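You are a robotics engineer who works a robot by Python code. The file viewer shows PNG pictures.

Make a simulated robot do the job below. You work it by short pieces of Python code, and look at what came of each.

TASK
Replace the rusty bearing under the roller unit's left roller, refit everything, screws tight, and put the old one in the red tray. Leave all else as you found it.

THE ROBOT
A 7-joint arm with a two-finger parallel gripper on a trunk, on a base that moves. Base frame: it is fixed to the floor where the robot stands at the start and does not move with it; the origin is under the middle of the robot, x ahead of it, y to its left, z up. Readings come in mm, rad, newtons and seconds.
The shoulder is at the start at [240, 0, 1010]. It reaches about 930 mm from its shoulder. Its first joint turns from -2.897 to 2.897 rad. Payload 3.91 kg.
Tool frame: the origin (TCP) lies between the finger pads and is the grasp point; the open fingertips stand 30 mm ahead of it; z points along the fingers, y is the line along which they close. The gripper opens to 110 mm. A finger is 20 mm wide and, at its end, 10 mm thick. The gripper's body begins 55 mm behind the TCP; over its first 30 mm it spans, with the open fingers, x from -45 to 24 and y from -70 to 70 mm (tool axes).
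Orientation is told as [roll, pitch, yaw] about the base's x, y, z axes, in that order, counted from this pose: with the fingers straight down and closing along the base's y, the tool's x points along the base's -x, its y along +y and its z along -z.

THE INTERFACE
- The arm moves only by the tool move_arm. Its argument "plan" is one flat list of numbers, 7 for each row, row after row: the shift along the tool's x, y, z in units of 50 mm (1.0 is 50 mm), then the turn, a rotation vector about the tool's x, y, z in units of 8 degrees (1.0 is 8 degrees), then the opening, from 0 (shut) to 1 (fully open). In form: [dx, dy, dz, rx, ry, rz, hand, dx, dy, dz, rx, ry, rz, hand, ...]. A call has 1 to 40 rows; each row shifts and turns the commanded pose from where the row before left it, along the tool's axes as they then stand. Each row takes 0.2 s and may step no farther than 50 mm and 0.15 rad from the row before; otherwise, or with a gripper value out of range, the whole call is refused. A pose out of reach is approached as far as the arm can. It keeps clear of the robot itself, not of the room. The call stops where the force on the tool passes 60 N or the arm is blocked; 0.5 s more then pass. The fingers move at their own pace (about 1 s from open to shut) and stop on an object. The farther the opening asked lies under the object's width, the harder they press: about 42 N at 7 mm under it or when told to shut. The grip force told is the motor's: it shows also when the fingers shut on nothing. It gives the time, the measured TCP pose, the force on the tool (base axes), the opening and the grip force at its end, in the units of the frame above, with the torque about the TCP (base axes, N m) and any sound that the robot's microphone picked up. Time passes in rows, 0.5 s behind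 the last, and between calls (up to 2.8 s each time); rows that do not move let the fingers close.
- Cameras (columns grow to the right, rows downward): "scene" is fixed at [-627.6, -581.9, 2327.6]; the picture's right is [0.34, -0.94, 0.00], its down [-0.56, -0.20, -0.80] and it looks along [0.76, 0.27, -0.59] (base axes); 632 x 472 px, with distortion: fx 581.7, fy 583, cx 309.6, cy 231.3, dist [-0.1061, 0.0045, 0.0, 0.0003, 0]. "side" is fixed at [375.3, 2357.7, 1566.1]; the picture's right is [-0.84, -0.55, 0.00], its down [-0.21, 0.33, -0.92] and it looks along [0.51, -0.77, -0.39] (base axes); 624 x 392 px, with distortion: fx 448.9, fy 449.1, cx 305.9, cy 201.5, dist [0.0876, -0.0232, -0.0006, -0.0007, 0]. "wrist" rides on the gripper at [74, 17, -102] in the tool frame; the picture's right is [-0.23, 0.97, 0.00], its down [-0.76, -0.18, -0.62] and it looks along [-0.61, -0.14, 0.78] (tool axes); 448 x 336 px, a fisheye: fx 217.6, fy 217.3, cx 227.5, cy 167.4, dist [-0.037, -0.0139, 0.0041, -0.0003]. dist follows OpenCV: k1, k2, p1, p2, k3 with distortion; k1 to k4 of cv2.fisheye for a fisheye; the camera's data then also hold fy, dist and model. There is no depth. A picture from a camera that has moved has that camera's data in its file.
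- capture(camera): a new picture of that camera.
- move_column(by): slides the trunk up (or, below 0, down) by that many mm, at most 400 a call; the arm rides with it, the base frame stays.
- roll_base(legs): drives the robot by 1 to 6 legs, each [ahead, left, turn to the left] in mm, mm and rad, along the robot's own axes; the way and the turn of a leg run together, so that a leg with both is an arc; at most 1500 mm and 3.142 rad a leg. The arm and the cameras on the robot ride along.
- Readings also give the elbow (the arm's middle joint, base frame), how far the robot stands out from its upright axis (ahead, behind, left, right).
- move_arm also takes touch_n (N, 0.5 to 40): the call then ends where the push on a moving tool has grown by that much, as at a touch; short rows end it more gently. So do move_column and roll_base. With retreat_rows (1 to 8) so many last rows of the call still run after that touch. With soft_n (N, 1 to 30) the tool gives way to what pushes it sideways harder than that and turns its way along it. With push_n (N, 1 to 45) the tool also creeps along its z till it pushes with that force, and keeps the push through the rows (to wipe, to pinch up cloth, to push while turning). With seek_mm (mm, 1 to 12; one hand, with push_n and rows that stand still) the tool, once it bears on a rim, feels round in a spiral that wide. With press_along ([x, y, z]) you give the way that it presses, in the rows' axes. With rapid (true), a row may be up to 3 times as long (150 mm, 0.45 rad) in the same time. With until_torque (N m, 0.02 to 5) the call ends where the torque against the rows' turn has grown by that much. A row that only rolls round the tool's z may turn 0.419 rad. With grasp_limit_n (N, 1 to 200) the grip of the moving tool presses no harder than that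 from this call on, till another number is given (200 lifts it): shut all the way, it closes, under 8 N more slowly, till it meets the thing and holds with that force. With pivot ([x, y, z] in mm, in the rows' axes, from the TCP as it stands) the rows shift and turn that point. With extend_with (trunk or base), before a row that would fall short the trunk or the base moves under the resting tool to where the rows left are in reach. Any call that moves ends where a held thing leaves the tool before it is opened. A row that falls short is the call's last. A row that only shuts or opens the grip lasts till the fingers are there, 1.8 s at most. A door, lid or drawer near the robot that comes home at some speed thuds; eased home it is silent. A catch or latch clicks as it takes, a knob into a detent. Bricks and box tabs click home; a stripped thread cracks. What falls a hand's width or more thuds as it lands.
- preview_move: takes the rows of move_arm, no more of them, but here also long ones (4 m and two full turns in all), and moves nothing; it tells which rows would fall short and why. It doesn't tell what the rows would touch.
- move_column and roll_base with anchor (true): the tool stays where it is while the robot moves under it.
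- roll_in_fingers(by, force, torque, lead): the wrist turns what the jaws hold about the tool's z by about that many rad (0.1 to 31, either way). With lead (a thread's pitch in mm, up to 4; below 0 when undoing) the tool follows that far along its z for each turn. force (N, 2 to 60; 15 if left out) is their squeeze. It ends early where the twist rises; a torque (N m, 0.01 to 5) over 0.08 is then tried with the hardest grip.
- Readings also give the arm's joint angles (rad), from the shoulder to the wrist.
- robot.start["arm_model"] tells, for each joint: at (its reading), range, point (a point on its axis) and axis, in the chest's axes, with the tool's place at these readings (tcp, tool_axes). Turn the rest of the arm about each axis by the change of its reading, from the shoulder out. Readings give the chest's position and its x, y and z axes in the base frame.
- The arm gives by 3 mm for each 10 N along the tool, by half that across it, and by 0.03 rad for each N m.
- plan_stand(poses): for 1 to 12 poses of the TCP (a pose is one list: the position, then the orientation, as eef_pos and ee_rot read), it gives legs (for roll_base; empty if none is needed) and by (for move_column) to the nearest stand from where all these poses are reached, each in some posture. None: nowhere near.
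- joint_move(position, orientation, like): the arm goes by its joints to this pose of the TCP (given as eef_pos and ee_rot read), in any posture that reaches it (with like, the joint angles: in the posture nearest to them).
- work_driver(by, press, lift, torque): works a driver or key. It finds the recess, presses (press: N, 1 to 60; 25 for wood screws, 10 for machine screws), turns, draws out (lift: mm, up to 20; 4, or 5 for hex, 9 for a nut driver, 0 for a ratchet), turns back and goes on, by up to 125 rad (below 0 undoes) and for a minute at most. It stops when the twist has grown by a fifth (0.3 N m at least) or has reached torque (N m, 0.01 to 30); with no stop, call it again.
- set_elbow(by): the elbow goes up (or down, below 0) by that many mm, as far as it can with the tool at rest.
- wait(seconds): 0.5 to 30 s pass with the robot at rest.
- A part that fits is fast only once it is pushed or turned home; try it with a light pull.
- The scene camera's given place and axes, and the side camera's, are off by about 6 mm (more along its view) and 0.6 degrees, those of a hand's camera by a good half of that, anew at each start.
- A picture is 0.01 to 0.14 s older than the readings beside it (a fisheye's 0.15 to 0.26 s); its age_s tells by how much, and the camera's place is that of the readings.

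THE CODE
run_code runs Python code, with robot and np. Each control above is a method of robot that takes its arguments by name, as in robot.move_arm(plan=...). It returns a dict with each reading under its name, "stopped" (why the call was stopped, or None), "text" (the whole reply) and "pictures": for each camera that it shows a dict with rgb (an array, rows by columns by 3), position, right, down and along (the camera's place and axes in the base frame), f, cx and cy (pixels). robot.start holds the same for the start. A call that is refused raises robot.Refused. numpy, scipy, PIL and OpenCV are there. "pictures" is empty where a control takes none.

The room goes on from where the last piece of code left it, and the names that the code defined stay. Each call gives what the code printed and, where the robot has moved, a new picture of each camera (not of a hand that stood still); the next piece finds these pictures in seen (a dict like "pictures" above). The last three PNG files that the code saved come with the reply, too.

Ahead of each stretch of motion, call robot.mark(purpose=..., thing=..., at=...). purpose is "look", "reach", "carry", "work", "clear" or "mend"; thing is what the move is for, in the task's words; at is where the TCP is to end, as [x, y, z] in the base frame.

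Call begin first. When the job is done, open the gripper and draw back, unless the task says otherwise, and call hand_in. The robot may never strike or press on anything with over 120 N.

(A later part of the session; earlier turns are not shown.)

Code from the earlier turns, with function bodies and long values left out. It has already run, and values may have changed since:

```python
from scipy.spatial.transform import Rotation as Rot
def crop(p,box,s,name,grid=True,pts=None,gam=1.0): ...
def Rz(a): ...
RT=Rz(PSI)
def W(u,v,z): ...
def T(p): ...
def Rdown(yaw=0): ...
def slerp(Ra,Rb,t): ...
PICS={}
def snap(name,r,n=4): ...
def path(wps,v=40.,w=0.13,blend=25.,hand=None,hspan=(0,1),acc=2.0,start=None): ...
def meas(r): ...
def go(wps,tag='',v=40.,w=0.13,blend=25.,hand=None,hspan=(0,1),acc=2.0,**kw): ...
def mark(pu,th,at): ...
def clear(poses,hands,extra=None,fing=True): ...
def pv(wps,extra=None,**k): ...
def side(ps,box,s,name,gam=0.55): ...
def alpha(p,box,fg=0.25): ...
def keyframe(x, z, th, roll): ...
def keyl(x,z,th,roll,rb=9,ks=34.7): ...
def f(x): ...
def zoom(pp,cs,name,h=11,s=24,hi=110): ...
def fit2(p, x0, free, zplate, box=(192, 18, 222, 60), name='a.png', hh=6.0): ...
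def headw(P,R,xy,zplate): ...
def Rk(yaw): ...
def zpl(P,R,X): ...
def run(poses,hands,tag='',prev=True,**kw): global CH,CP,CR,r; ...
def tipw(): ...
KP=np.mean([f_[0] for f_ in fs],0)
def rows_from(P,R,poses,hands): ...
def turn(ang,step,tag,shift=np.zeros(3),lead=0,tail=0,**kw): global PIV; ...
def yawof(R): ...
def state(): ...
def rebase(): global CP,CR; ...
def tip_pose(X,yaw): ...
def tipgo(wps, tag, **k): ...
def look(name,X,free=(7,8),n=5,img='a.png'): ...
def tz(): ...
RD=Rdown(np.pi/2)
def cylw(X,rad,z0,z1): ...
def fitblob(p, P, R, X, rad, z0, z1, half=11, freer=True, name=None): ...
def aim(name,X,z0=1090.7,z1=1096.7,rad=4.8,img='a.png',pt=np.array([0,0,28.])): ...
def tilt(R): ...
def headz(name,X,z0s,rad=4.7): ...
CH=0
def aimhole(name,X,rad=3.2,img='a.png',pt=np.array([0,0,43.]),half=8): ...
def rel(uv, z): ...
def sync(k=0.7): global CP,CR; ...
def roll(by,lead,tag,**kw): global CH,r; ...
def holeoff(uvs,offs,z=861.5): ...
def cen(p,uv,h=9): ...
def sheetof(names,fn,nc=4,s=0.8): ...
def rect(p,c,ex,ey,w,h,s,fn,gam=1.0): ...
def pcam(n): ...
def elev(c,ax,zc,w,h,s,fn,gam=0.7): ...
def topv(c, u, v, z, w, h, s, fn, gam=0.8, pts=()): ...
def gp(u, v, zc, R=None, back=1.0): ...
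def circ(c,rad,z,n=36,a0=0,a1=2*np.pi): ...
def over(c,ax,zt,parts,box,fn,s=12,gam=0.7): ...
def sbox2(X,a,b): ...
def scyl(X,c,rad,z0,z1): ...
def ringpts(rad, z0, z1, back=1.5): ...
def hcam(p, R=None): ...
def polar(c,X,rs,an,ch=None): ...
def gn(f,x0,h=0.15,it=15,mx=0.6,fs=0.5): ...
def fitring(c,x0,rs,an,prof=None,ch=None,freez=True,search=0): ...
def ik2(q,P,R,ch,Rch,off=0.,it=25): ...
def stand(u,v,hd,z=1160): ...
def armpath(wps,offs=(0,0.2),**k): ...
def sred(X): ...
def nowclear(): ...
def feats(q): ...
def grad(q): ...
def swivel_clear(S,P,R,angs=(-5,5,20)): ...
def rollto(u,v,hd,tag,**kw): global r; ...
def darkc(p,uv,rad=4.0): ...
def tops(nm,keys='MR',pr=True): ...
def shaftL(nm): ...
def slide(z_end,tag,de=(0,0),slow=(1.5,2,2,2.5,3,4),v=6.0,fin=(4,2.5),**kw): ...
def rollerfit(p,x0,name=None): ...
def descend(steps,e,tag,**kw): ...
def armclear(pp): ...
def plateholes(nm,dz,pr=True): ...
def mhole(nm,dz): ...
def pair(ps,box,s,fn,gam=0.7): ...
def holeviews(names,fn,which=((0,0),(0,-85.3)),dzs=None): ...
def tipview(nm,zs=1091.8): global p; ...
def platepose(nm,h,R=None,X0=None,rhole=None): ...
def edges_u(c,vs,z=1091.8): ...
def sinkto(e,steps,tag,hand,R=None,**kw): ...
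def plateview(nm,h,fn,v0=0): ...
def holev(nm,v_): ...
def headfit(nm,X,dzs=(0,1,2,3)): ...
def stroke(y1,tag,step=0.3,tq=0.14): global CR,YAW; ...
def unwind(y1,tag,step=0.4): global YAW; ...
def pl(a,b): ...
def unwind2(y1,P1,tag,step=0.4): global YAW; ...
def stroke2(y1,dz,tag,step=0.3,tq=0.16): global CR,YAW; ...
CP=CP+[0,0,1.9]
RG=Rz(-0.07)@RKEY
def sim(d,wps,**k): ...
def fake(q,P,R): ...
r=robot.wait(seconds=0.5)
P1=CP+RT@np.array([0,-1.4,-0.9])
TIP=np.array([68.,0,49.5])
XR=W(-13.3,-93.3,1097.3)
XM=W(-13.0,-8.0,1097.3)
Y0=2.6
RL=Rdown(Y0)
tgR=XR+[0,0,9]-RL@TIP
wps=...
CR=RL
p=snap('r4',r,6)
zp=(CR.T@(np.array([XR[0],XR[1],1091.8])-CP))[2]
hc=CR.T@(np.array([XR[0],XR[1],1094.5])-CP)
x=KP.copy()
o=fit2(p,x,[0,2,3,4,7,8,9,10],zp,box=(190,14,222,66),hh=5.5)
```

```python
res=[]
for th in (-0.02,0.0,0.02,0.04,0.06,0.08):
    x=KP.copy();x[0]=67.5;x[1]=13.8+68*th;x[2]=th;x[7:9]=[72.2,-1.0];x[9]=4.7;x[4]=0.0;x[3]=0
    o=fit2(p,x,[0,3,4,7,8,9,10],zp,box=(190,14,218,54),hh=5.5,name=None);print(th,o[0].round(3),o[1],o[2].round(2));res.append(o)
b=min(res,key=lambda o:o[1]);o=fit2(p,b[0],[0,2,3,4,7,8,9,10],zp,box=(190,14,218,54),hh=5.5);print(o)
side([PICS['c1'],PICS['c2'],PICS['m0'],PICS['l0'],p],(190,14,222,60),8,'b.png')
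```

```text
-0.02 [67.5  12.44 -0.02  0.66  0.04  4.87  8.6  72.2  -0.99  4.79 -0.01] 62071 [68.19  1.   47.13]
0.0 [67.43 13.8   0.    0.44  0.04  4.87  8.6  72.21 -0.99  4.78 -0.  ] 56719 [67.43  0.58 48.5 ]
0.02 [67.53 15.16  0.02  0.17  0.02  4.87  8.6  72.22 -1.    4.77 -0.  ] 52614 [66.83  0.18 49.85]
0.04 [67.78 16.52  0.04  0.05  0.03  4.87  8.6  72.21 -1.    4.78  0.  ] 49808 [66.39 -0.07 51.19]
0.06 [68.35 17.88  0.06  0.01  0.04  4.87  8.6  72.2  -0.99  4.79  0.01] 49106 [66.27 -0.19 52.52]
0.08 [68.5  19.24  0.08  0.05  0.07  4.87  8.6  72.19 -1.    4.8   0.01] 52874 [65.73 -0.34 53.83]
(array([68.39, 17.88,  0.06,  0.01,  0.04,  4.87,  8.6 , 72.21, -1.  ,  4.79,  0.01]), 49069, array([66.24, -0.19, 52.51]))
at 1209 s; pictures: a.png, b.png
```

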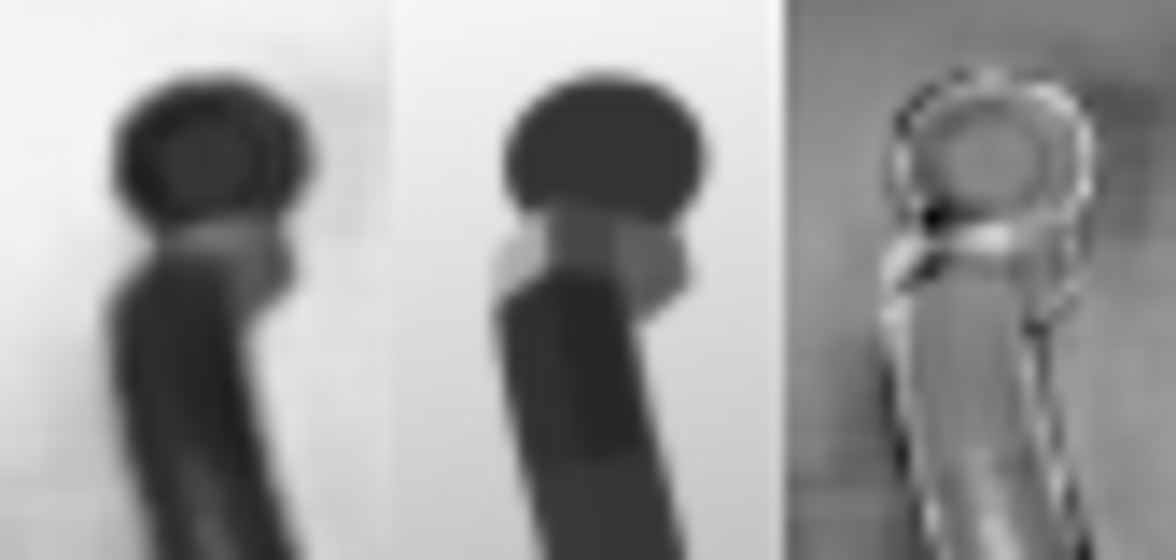

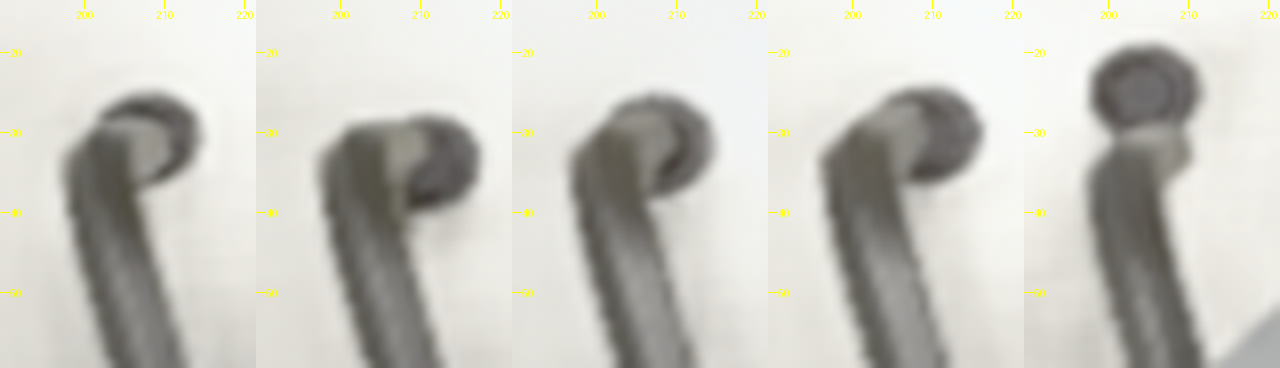

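```python
KP=np.array([68.1,17.2,0.05,0.03,0.03,4.87,8.6,72.2,-1.0,4.79,0.005]);TIP=np.array([66.3,-0.1,51.9])
def Ry(a): return Rot.from_euler('y',a).as_matrix()
def RKy(yaw,t=0.04): return Rdown(yaw)@Ry(t)
def look2(name,X,free=(7,8),n=5,img='a.png'):
    global p
    p=snap(name,r,n);zp=(CR.T@(np.array([X[0],X[1],1091.8])-CP))[2];x=KP.copy();x[7:9]=(CR.T@(np.array([X[0],X[1],1094.5])-CP))[:2]
    o=fit2(p,x,list(free),zp,box=(190,14,220,54),name=img,hh=5.5)
    hc=CP+CR@np.array([o[0][7],o[0][8],zp-2.75]);tp_=o[2] if 0 in free else TIP
    e=hc-(CP+CR@tp_);gap=-e[2]-2.75;e[2]=0
    print(name,'head-tip table',(e@RT)[:2].round(2),'tool',(CR.T@e)[:2].round(2),'gap',round(gap,1),'key',o[0][[0,1,2,3,10]].round(3),'tip',o[2].round(2),o[1],'head at',T(hc).round(1))
    return e,o
hc=CP+CR@np.array([72.2,-1.0,zp-2.75]);print(T(hc),T(tipw()))
X0=tipw();X1=np.r_[hc[:2],1097.3+3.5];R0_=CR.copy();R1=RKy(Y0)
ss=[0.2,0.55,0.85,1.0]
ps=[]
for s in ss:
    R=slerp(R0_,R1,s);ps.append((X0+(X1-X0)*np.array([s,s,s*s])-R@TIP,R))
mark('work','right screw',ps[-1][0])
run(ps,[0]*4,'r5');sync(0.6);state()
e,o=look2('r5',hc)
```

```text
[ -13.49  -93.6  1094.55] [ -19.22  -91.32 1103.32]
r5 t 1210.4 stop None | T [ -71.9  -60.  1150.7] F [-0.3  0.2 -0.5] tq [-0.04  0.01 -0.02] w 3.8 ff 42.1
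   q [0.632, 1.89, -1.347, 1.761, 1.887, -1.709, -1.712] elbow [-328. -313. 1290.] chest z 1169.4 {}
   >> ["joints allow a turn about the tool's z of: [4.712, -1.222]"]
   meas-cmd [ 0.2 -1.5  0.7] [-0.8 -0.1  0.3] [ 0.7 -2.7  3.1]
   yaw cmd 2.602 meas 2.603 tip [ -13.5  -94.2 1101.4] cmd [ -13.5  -94.  1101.2] F tool [-0.4 -0.   0.5] tq tool [-0.03  0.01  0.02] tq about tip [-0.06 -0.04 -0.02]
r5 head-tip table [0.88 0.49] tool [ 0.5  -0.88] gap 3.9 key [68.1  17.2   0.05  0.03  0.01] tip [66.37 -0.14 51.86] 54811 head at [ -12.6  -93.5 1094.6]
at 1210 s; pictures: scene, wrist, side, a.png
```

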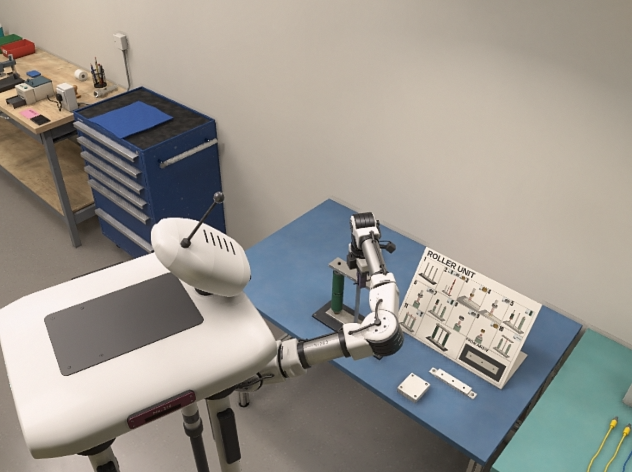

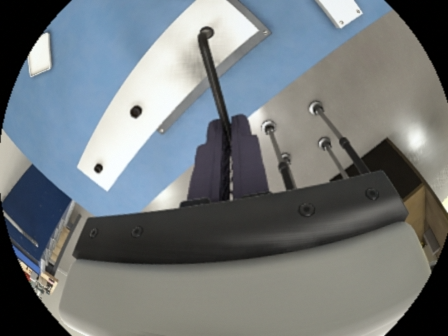

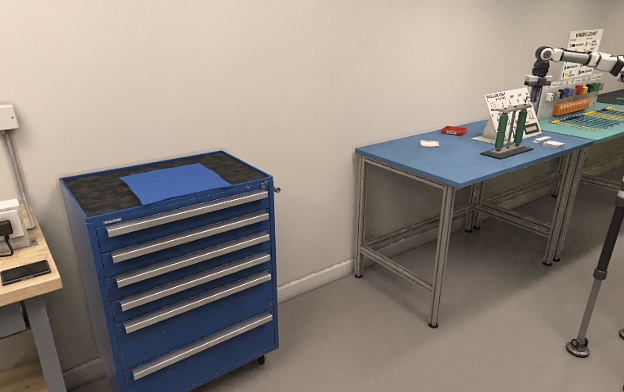

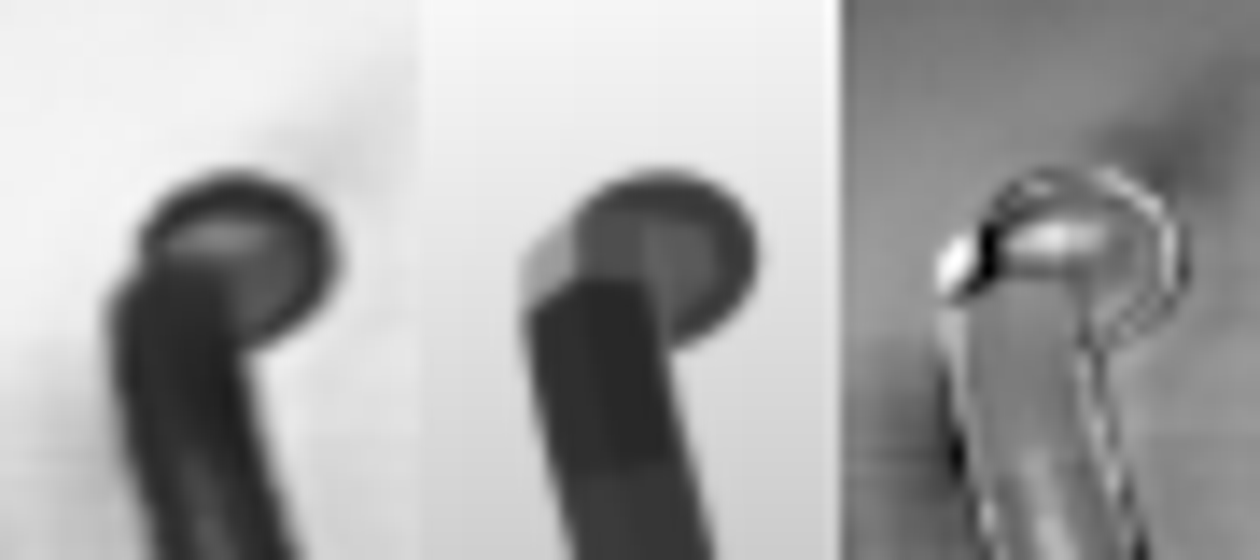

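```python
P0=CP.copy();s=np.cumsum([1.0,1.0,1.0]+[0.8]*7)
run([(P0+e*0.75*min(1,x/2.0)+[0,0,-x],CR) for x in s],[0]*len(s),'r6',touch_n=2.0);state()
e,o=look2('r6',hc)
```

```text
r6 t 1212.7 stop None | T [ -72.1  -57.8 1141.6] F [-0.8 -0.2  2.1] tq [-0.08 -0.12 -0.04] w 3.8 ff 42.2
   q [0.63, 1.878, -1.358, 1.77, 1.871, -1.7, -1.705] elbow [-326. -312. 1284.] chest z 1169.5 {}
   >> ["joints allow a turn about the tool's z of: [4.712, -1.222]"]
   meas-cmd [-0.5  0.8 -0.1] [-0.3  0.4  0.3] [-0.2 -7.8 -1.6]
   yaw cmd 2.602 meas 2.600 tip [ -12.9  -93.1 1093.2] cmd [ -12.8  -93.6 1092.6] F tool [-0.5  0.6 -2.1] tq tool [-0.01  0.14  0.04] tq about tip [ 0.   -0.03 -0.  ]
r6 head-tip table [-0.41 -0.33] tool [-0.18  0.49] gap -4.7 key [68.1  17.2   0.05  0.03  0.01] tip [66.37 -0.14 51.86] 45632 head at [ -13.3  -93.9 1094.6]
at 1213 s; pictures: scene, wrist, side, a.png
```

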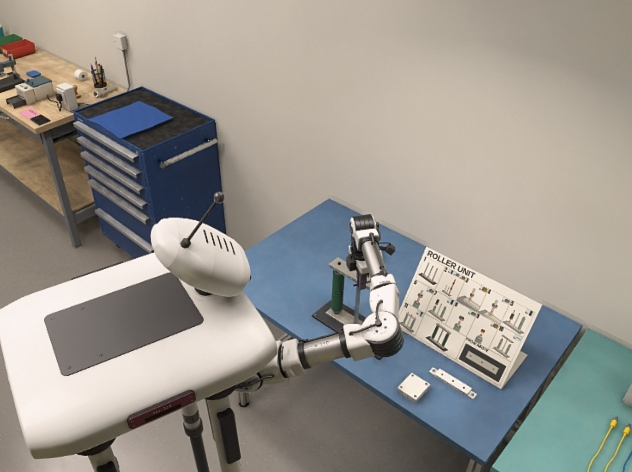

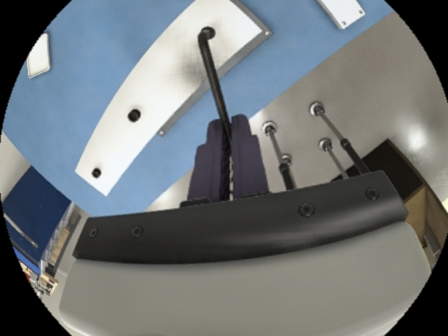

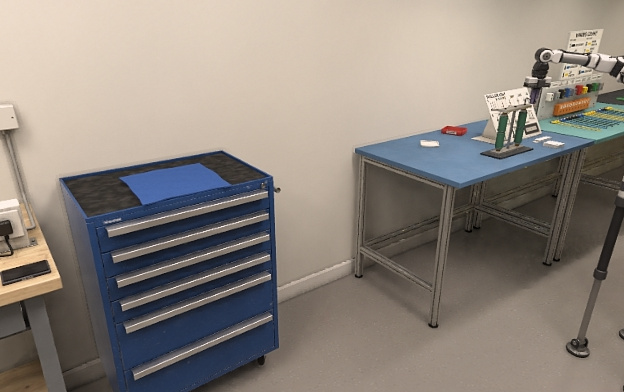

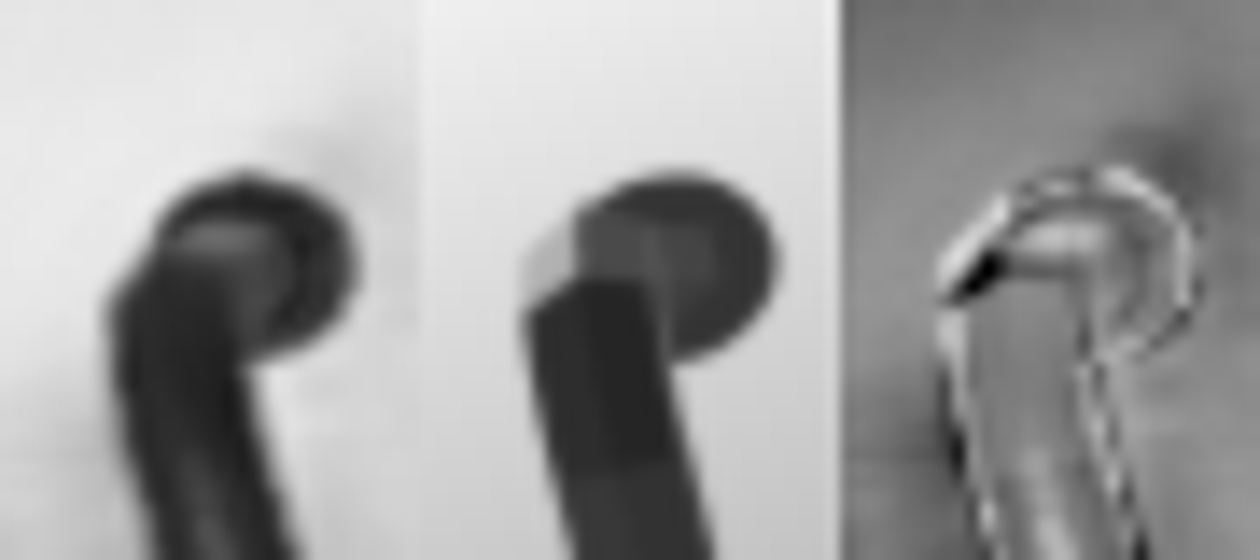

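```python
turn(-0.25,0.036,'r7',tail=2,push_n=2.5)
```

```text
r7 t 1214.7 stop None | T [ -61.6  -45.4 1142.6] F [-2.1 -1.5  1.3] tq [-0.11 -0.07  0.21] w 3.8 ff 42.1
   q [0.576, 1.897, -1.388, 1.723, 1.876, -1.698, -1.461] elbow [-313. -297. 1291.] chest z 1169.5 {}
   meanF [-2.3  -1.49  1.48]
   >> ["joints allow a turn about the tool's z of: [4.538, -1.571]"]
   meas-cmd [-0.5 -0.3  0.2] [-0.3  0.2 -0.2] [-4.2 -5.4  8.2]
   yaw cmd 2.352 meas 2.360 tip [ -12.6  -93.4 1093.7] cmd [ -12.9  -93.6 1093.3] F tool [-0.5  2.7 -1.5] tq tool [-0.02  0.13 -0.21] tq about tip [ 0.03 -0.11  0.39]
at 1215 s; pictures: scene, wrist, side
```

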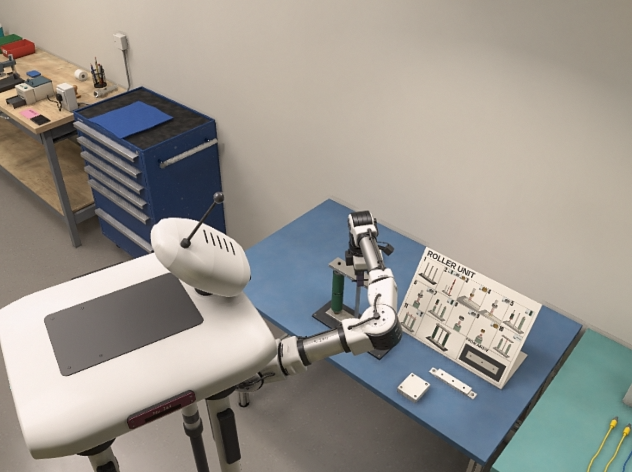

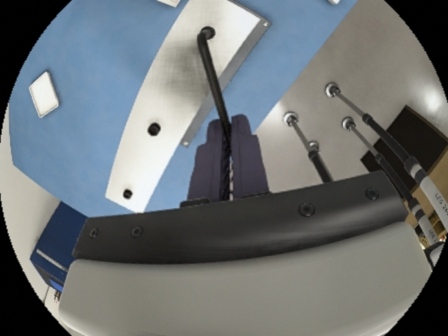

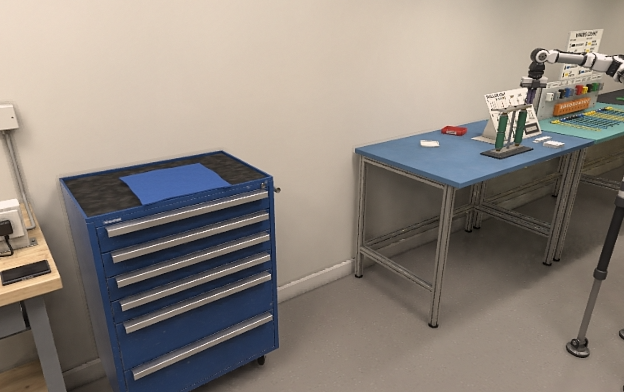

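```python
turn(-0.10,0.034,'r8',tail=2,push_n=2.5)
e,o=look2('r8',hc)
```

```text
r8 t 1216.0 stop None | T [ -57.   -40.1 1141.1] F [-2.2 -1.7  2.8] tq [-0.12  0.02  0.28] w 3.8 ff 42.1
   q [0.552, 1.902, -1.401, 1.698, 1.878, -1.702, -1.368] elbow [-311. -292. 1293.] chest z 1169.5 {}
   meanF [-3.17 -1.55  2.24]
   >> ["joints allow a turn about the tool's z of: [4.363, -1.571]"]
   meas-cmd [-1.   0.5 -0.4] [-0.5  0.2  0.4] [-5.5  2.2 10. ]
   yaw cmd 2.252 meas 2.262 tip [ -13.2  -93.1 1092.6] cmd [ -12.8  -93.6 1092.4] F tool [-0.7  3.4 -2.3] tq tool [-0.08  0.09 -0.28] tq about tip [ 0.07 -0.04  0.52]
r8 head-tip table [-0.3  -0.43] tool [0.15 0.5 ] gap -4.9 key [68.1  17.2   0.05  0.03  0.01] tip [66.37 -0.14 51.86] 124802 head at [ -13.1  -94.  1094.6]
at 1216 s; pictures: scene, wrist, side, a.png
```

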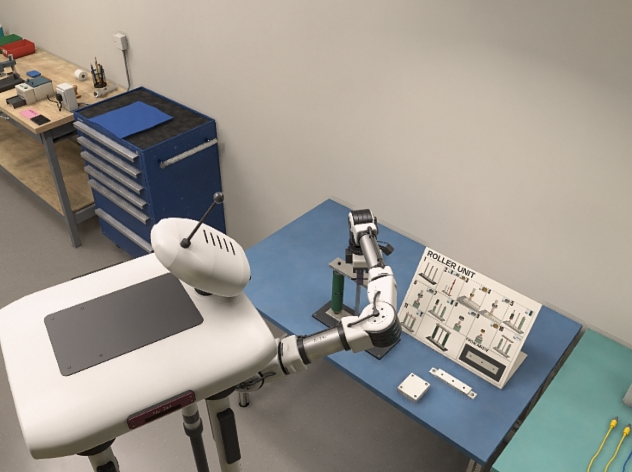

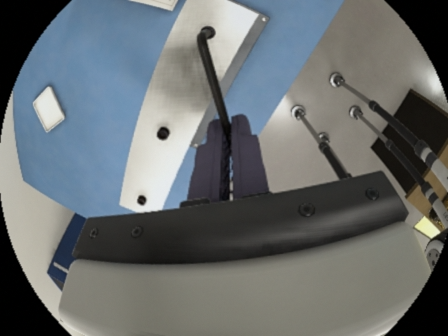

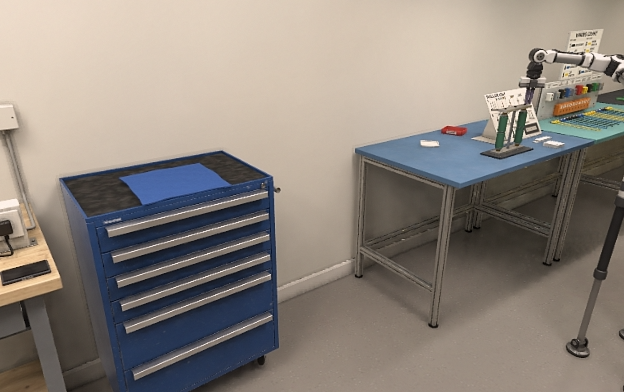

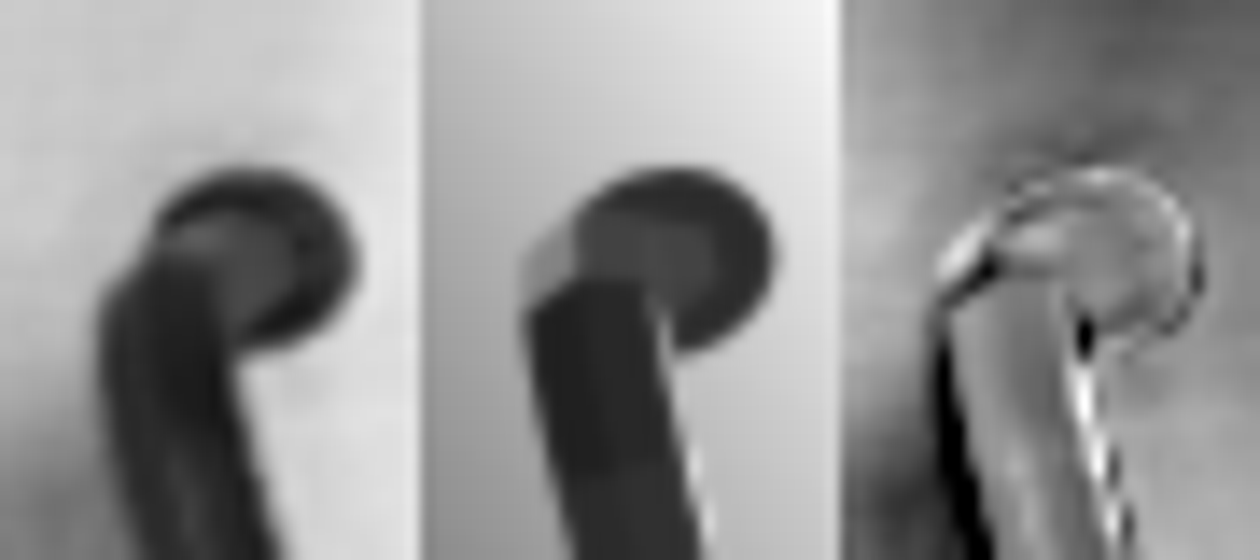

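```python
turn(-0.08,0.04,'r9',shift=CR[:,1]*0.3,tail=2,push_n=2.5)
```

```text
r9 t 1217.0 stop None | T [ -52.6  -36.5 1140.4] F [-0.6 -1.   1.6] tq [-0.17  0.01  0.42] w 3.9 ff 42.0
   q [0.539, 1.906, -1.408, 1.688, 1.876, -1.695, -1.29] elbow [-305. -289. 1294.] chest z 1169.5 {}
   meanF [-0.68 -0.57  1.81]
   >> ["joints allow a turn about the tool's z of: [4.363, -1.745]"]
   meas-cmd [-0.8  0.9 -0.7] [-0.9  1.4  0.6] [-6.5 -7.9 11.3]
   yaw cmd 2.172 meas 2.183 tip [ -12.9  -92.5 1092.6] cmd [ -13.1  -93.8 1092. ] F tool [ 0.2  0.9 -1.8] tq tool [-0.08  0.14 -0.43] tq about tip [-0.05  0.05  0.48]
at 1217 s; pictures: scene, wrist, side
```

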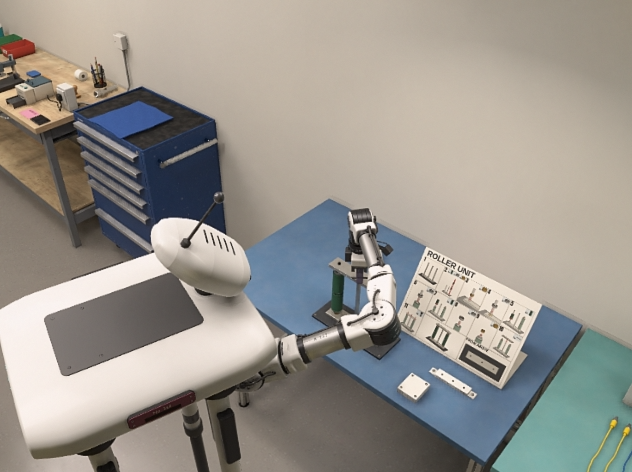

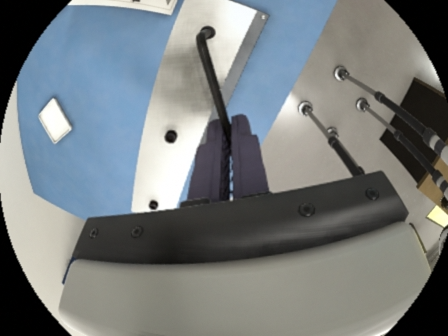

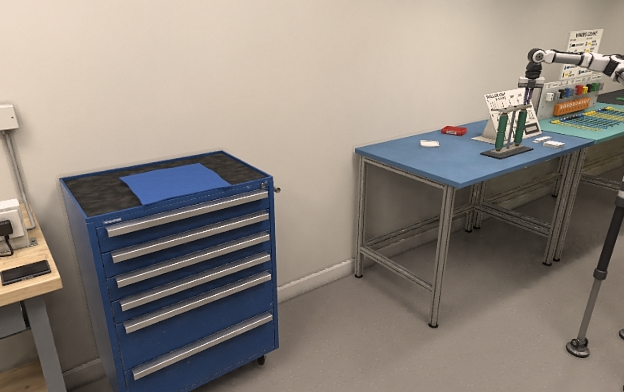

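```python
turn(-0.12,0.03,'r10',tail=2,push_n=2.5)
```

```text
r10 t 1218.4 stop None | T [ -44.9  -31.7 1141.5] F [-3.8 -0.1  1.9] tq [-0.14  0.09  0.36] w 3.9 ff 41.7
   q [0.508, 1.911, -1.426, 1.646, 1.881, -1.703, -1.183] elbow [-297. -280. 1295.] chest z 1169.5 {}
   meanF [-3.35 -1.46  1.58]
   >> ["joints allow a turn about the tool's z of: [4.189, -1.745]"]
   meas-cmd [-0.   1.6 -0.2] [-0.2  1.1  0.1] [-4.4  2.4 11. ]
   yaw cmd 2.052 meas 2.063 tip [ -12.7  -92.3 1092.7] cmd [ -13.1  -93.8 1092.5] F tool [-0.2  3.6 -1.6] tq tool [-0.13  0.08 -0.37] tq about tip [ 0.02 -0.02  0.61]
at 1218 s; pictures: scene, wrist, side
```

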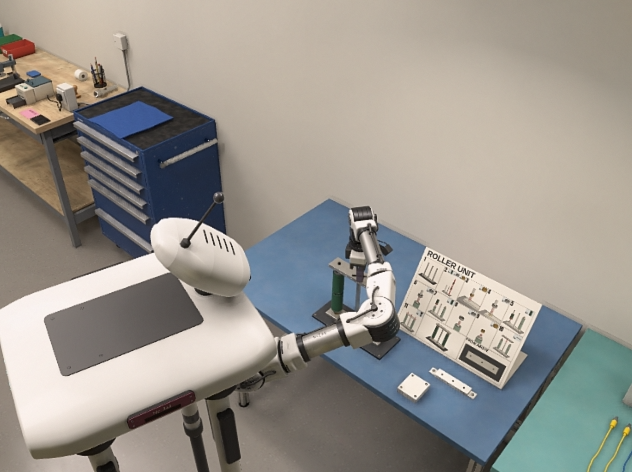

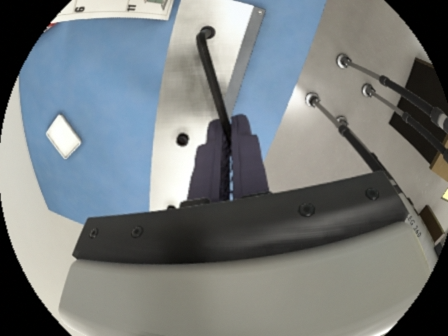

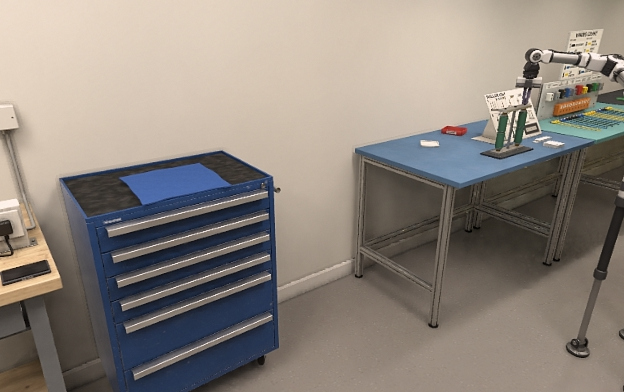

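```python
def hop(X,yaw,tag,gap=3.5,t=0.04):
    X0=tipw();y0=yawof(CR);R0_=CR.copy()
    ps=[(X0-(Rz(0.05)@R0_)@TIP,Rz(0.05)@R0_)]
    Ra=Rz(0.06)@R0_
    for dz in (1.5,4,8): ps.append((X0+[0,0,dz]-Ra@TIP,Ra))
    X1=np.r_[X[:2],1097.3+gap];R1=RKy(yaw,t)
    pp,hs=path([(X0+[0,0,20],Ra),(X1+[0,0,12],R1),(X1,R1)],start=(X0+[0,0,8],Ra,0),v=13,w=0.08,acc=2,blend=8)
    ps+=[(x-R@TIP,R) for x,R in pp]
    print(len(ps),clear(ps[4:],[4]*len(ps[4:]),keyl(68,17,0.05,0)[::8]))
    run(ps,[0]*len(ps),tag);sync(0.6);state()
mark('work','middle screw',XM+[0,0,-4]-RKy(2.6)@TIP)
hop(XM,2.6,'r11')
e,o=look2('r11',XM)
```

```text
15 {'M': (14.2, 10), 'R': (16.9, 0), 'L': (61.8, 10), 'top': (9.2, 10)}
r11 t 1221.9 stop None | T [ -71.1   27.2 1148. ] F [-0.4  0.8  0.3] tq [ 0.01 -0.01 -0.02] w 3.8 ff 41.8
   q [0.431, 1.881, -1.36, 1.726, 1.871, -1.723, -1.55] elbow [-281. -261. 1285.] chest z 1169.6 {}
   >> ["joints allow a turn about the tool's z of: [4.538, -1.396]"]
   meas-cmd [ 0.5  0.1 -2. ] [ 0.1  0.4 -2.8] [ 0.7 -2.7  2.1]
   yaw cmd 2.601 meas 2.602 tip [ -12.5   -7.6 1098.5] cmd [ -12.7   -7.8 1099.4] F tool [-0.8 -0.5 -0.3] tq tool [ 0.01 -0.    0.02] tq about tip [-0.02 -0.01 -0.05]
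r11 head-tip table [ 0.19 -1.18] tool [0.76 0.91] gap 2.1 key [68.1  17.2   0.05  0.03  0.01] tip [66.37 -0.14 51.86] 50555 head at [ -12.5   -8.9 1094.6]
at 1222 s; pictures: scene, wrist, side, a.png
```

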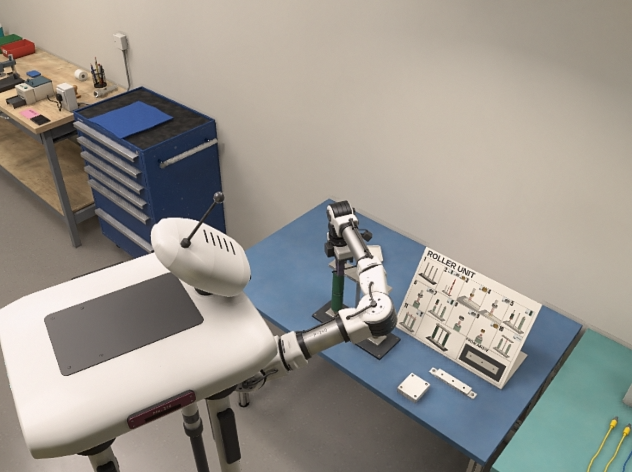

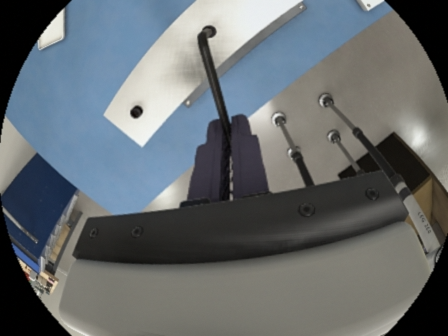

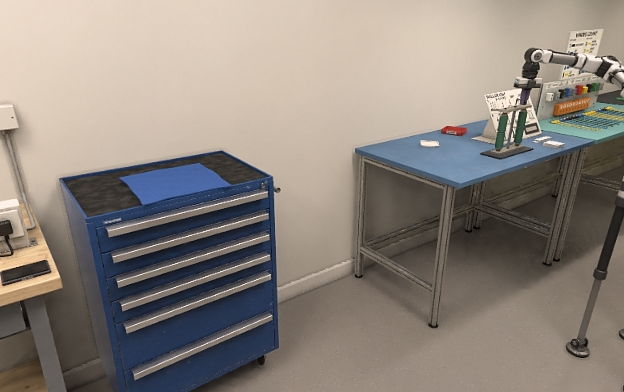

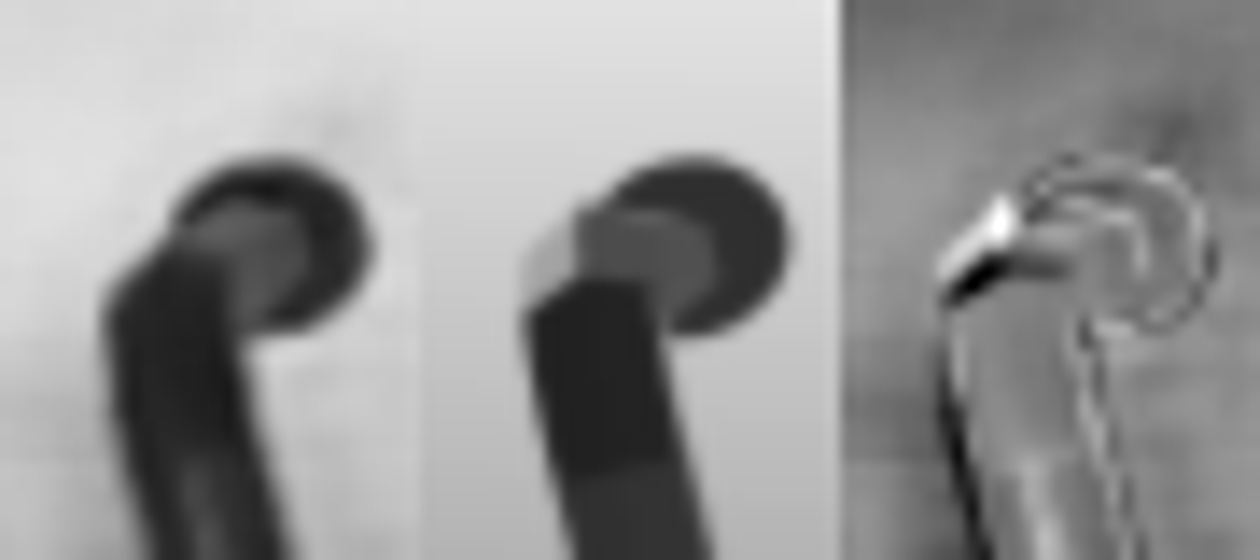

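```python
def refit(name,X,ths=(0.0,0.015,0.03,0.045,0.06)):
    global KP,TIP
    q_=PICS[name];zp=(CR.T@(np.array([X[0],X[1],1091.8])-CP))[2];res=[]
    for th in ths:
        x=KP.copy();x[1]=13.8+68*th;x[2]=th;x[7:9]=o[0][7:9]
        oo=fit2(q_,x,[0,3,7,8,10],zp,box=(190,14,220,54),hh=5.5,name=None);print(th,oo[0][[0,3,7,8,10]].round(3),oo[1],oo[2].round(2));res.append(oo)
    b=min(res,key=lambda o:o[1]);fit2(q_,b[0],[7,8],zp,box=(190,14,220,54),hh=5.5);return b
b=refit('r11',XM)
side([PICS['r5'],PICS['r6'],PICS['r8'],p],(192,20,220,48),11,'b.png',gam=0.5)
```

```text
0.0 [68.24  0.3  66.86  0.84 -0.  ] 52796 [68.24  0.45 48.5 ]
0.015 [68.58  0.26 66.84  0.86 -0.08] 46070 [68.06  3.19 49.39]
0.03 [68.45  0.11 66.85  0.82 -0.04] 45365 [67.41  1.55 50.49]
0.045 [68.58  0.   66.85  0.81 -0.04] 43985 [67.02  1.49 51.49]
0.06 [68.63 -0.14 66.86  0.81 -0.02] 43153 [66.55  0.7  52.51]
at 1222 s; pictures: a.png, b.png
```

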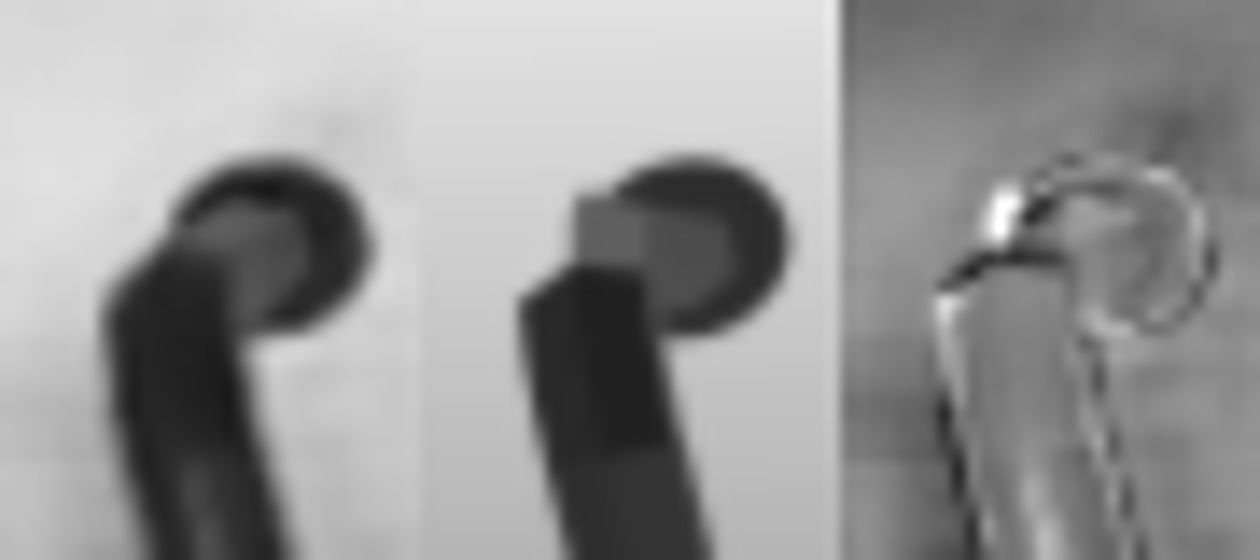

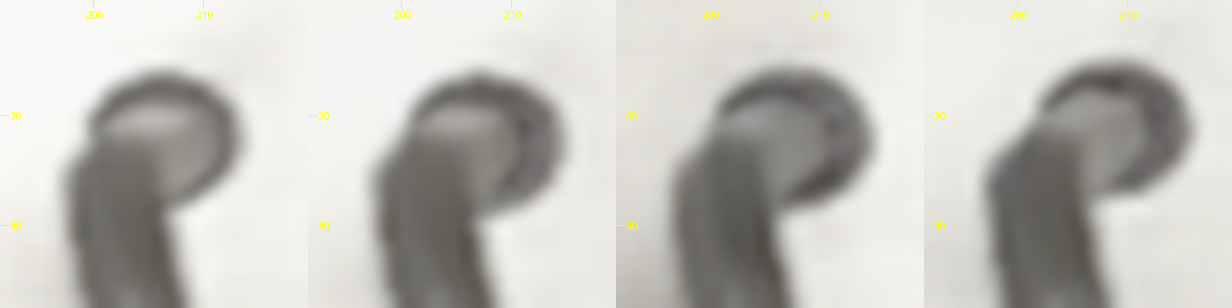

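```python
TIP=np.array([66.8,0.5,51.4]);KP[:4]=[68.4,16.7,0.043,0.0];KP[10]=-0.014
P0=CP.copy();ee=CR@np.array([0.2,0.2,0]);ee[2]=0;s=np.cumsum([0.8]*8)
run([(P0+ee*min(1,x/1.6)+[0,0,-x],CR) for x in s],[0]*len(s),'r12',touch_n=2.0);state()
e,o=look2('r12',XM)
```

```text
r12 t 1223.7 stop None | T [ -70.2   27.1 1141.9] F [-0.4  0.5 -0.4] tq [0.01 0.   0.01] w 3.8 ff 41.7
   q [0.433, 1.873, -1.365, 1.731, 1.862, -1.717, -1.548] elbow [-284. -264. 1282.] chest z 1169.6 {}
   >> ["joints allow a turn about the tool's z of: [4.538, -1.396]"]
   meas-cmd [ 1.2  0.  -0.3] [ 0.6 -0.3  0.3] [ 0.3 -1.1  0.8]
   yaw cmd 2.601 meas 2.602 tip [ -11.6   -8.8 1093.6] cmd [ -12.5   -8.8 1093.6] F tool [-0.6 -0.2  0.4] tq tool [ 0.01 -0.01 -0.01] tq about tip [-0.03 -0.04 -0.  ]
r12 head-tip table [-0.69  0.38] tool [-0.79  0.03] gap -3.7 key [68.4  16.7   0.04  0.   -0.01] tip [66.91  0.49 51.36] 40985 head at [ -13.2   -8.4 1094.6]
at 1224 s; pictures: scene, wrist, side, a.png
```

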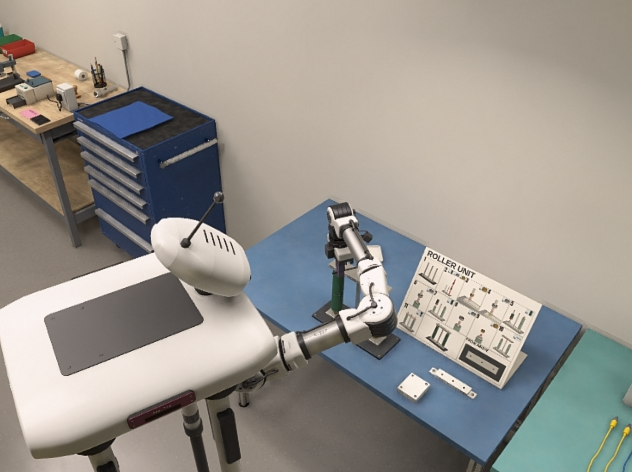

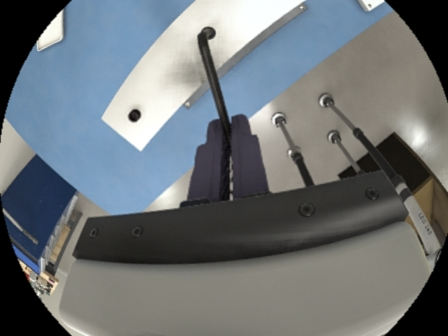

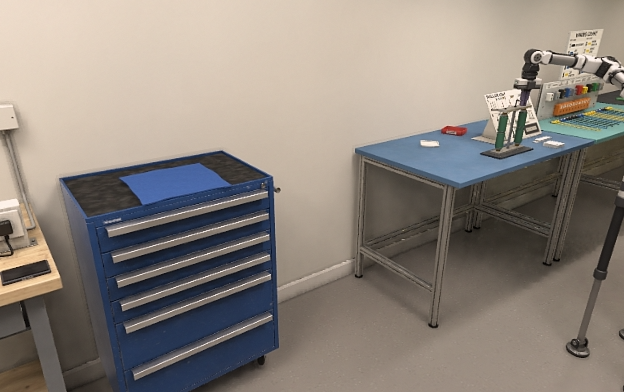

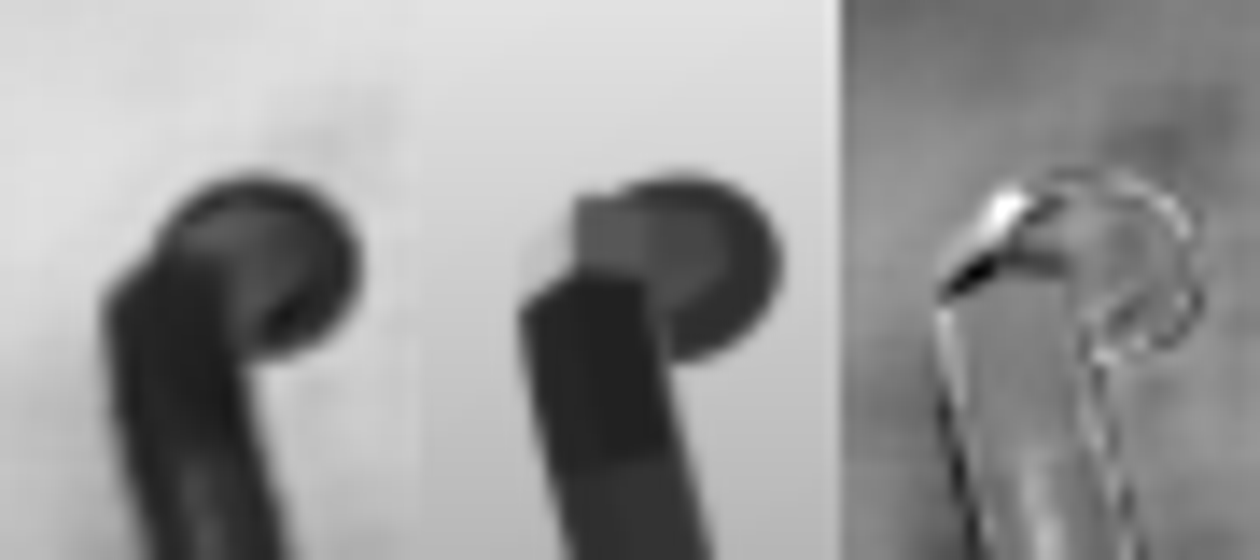

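```python
turn(-0.3,0.033,'r13',shift=e*0.7,lead=2,tail=2,push_n=2.5)
e,o=look2('r13',XM)
```

```text
r13 t 1226.7 stop None | T [ -58.4   41.6 1137.2] F [-1.8 -1.1  2.4] tq [0.02 0.02 0.05] w 3.8 ff 42.0
   q [0.37, 1.885, -1.403, 1.67, 1.861, -1.71, -1.255] elbow [-267. -243. 1284.] chest z 1169.6 {}
   meanF [-1.98 -1.22  2.29]
   >> ["joints allow a turn about the tool's z of: [4.363, -1.745]"]
   meas-cmd [ 0.1 -1.3 -0.9] [0.  0.1 1. ] [-1.6 -2.5  1.8]
   yaw cmd 2.301 meas 2.303 tip [ -12.6   -9.2 1089.7] cmd [ -12.9   -8.6 1089.5] F tool [-0.3  2.3 -2.3] tq tool [ 0.   -0.03 -0.05] tq about tip [0.2  0.03 0.21]
r13 head-tip table [0.28 0.31] tool [-0.04 -0.41] gap -7.8 key [68.4  16.7   0.04  0.   -0.01] tip [66.91  0.49 51.36] 90630 head at [ -12.6   -8.3 1094.6]
at 1227 s; pictures: scene, wrist, side, a.png
```

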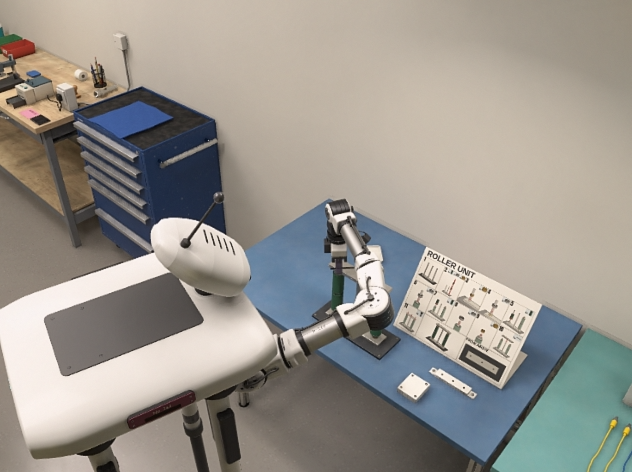

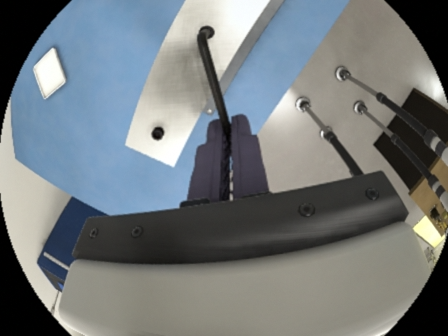

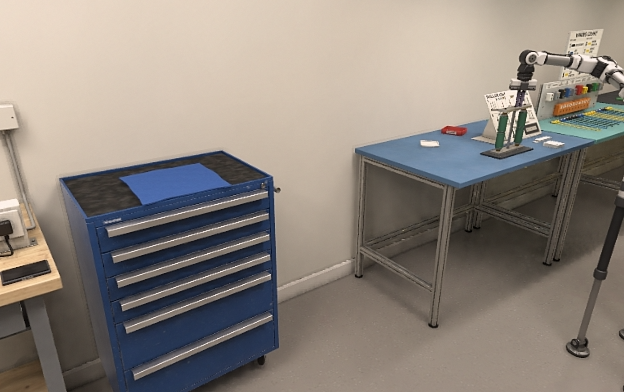

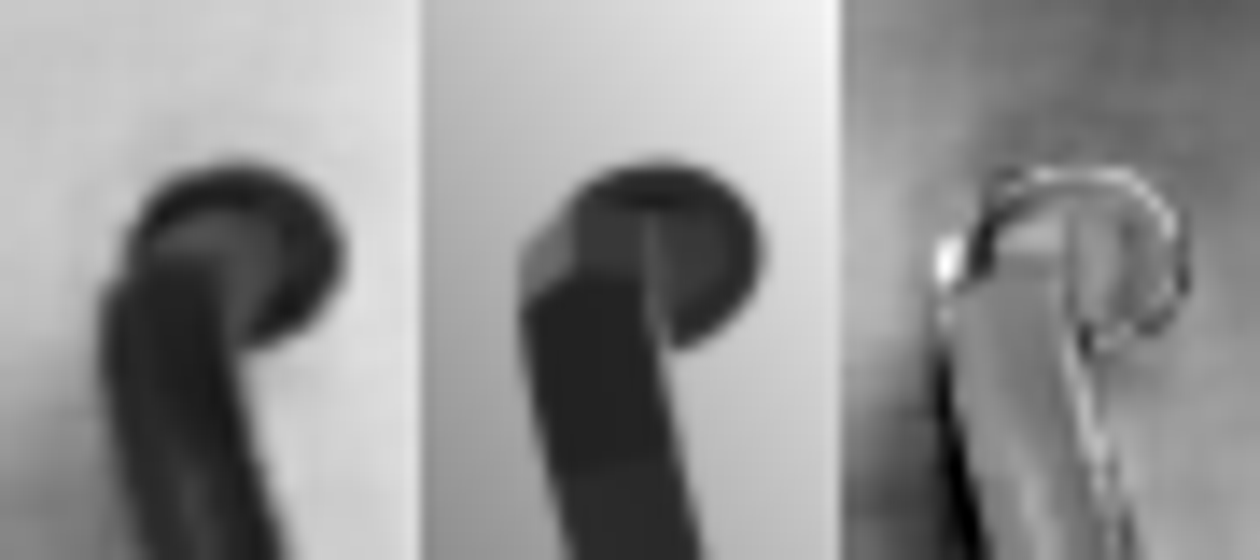

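```python
turn(-0.35,0.035,'r14',shift=np.array([0,0,0.6]),tail=2)
```

```text
r14 t 1229.2 stop None | T [ -40.2   53.8 1138.5] F [-3.1 -3.   1.5] tq [0.08 0.14 0.09] w 3.8 ff 42.7
   q [0.304, 1.908, -1.454, 1.571, 1.876, -1.703, -0.948] elbow [-259. -222. 1292.] chest z 1170.2 {}
   meanF [-4.01 -3.33  2.1 ]
   >> ["joints allow a turn about the tool's z of: [4.014, -2.094]"]
   meas-cmd [-2.1 -1.7 -0.2] [-0.3 -0.9  1.1] [3.8 1.7 1.8]
   yaw cmd 1.951 meas 1.953 tip [ -14.1   -9.7 1090.3] cmd [ -12.9   -8.6 1090.1] F tool [ 1.7  5.  -2. ] tq tool [-0.1  -0.13 -0.09] tq about tip [ 0.38 -0.    0.43]
at 1229 s; pictures: scene, wrist, side
```

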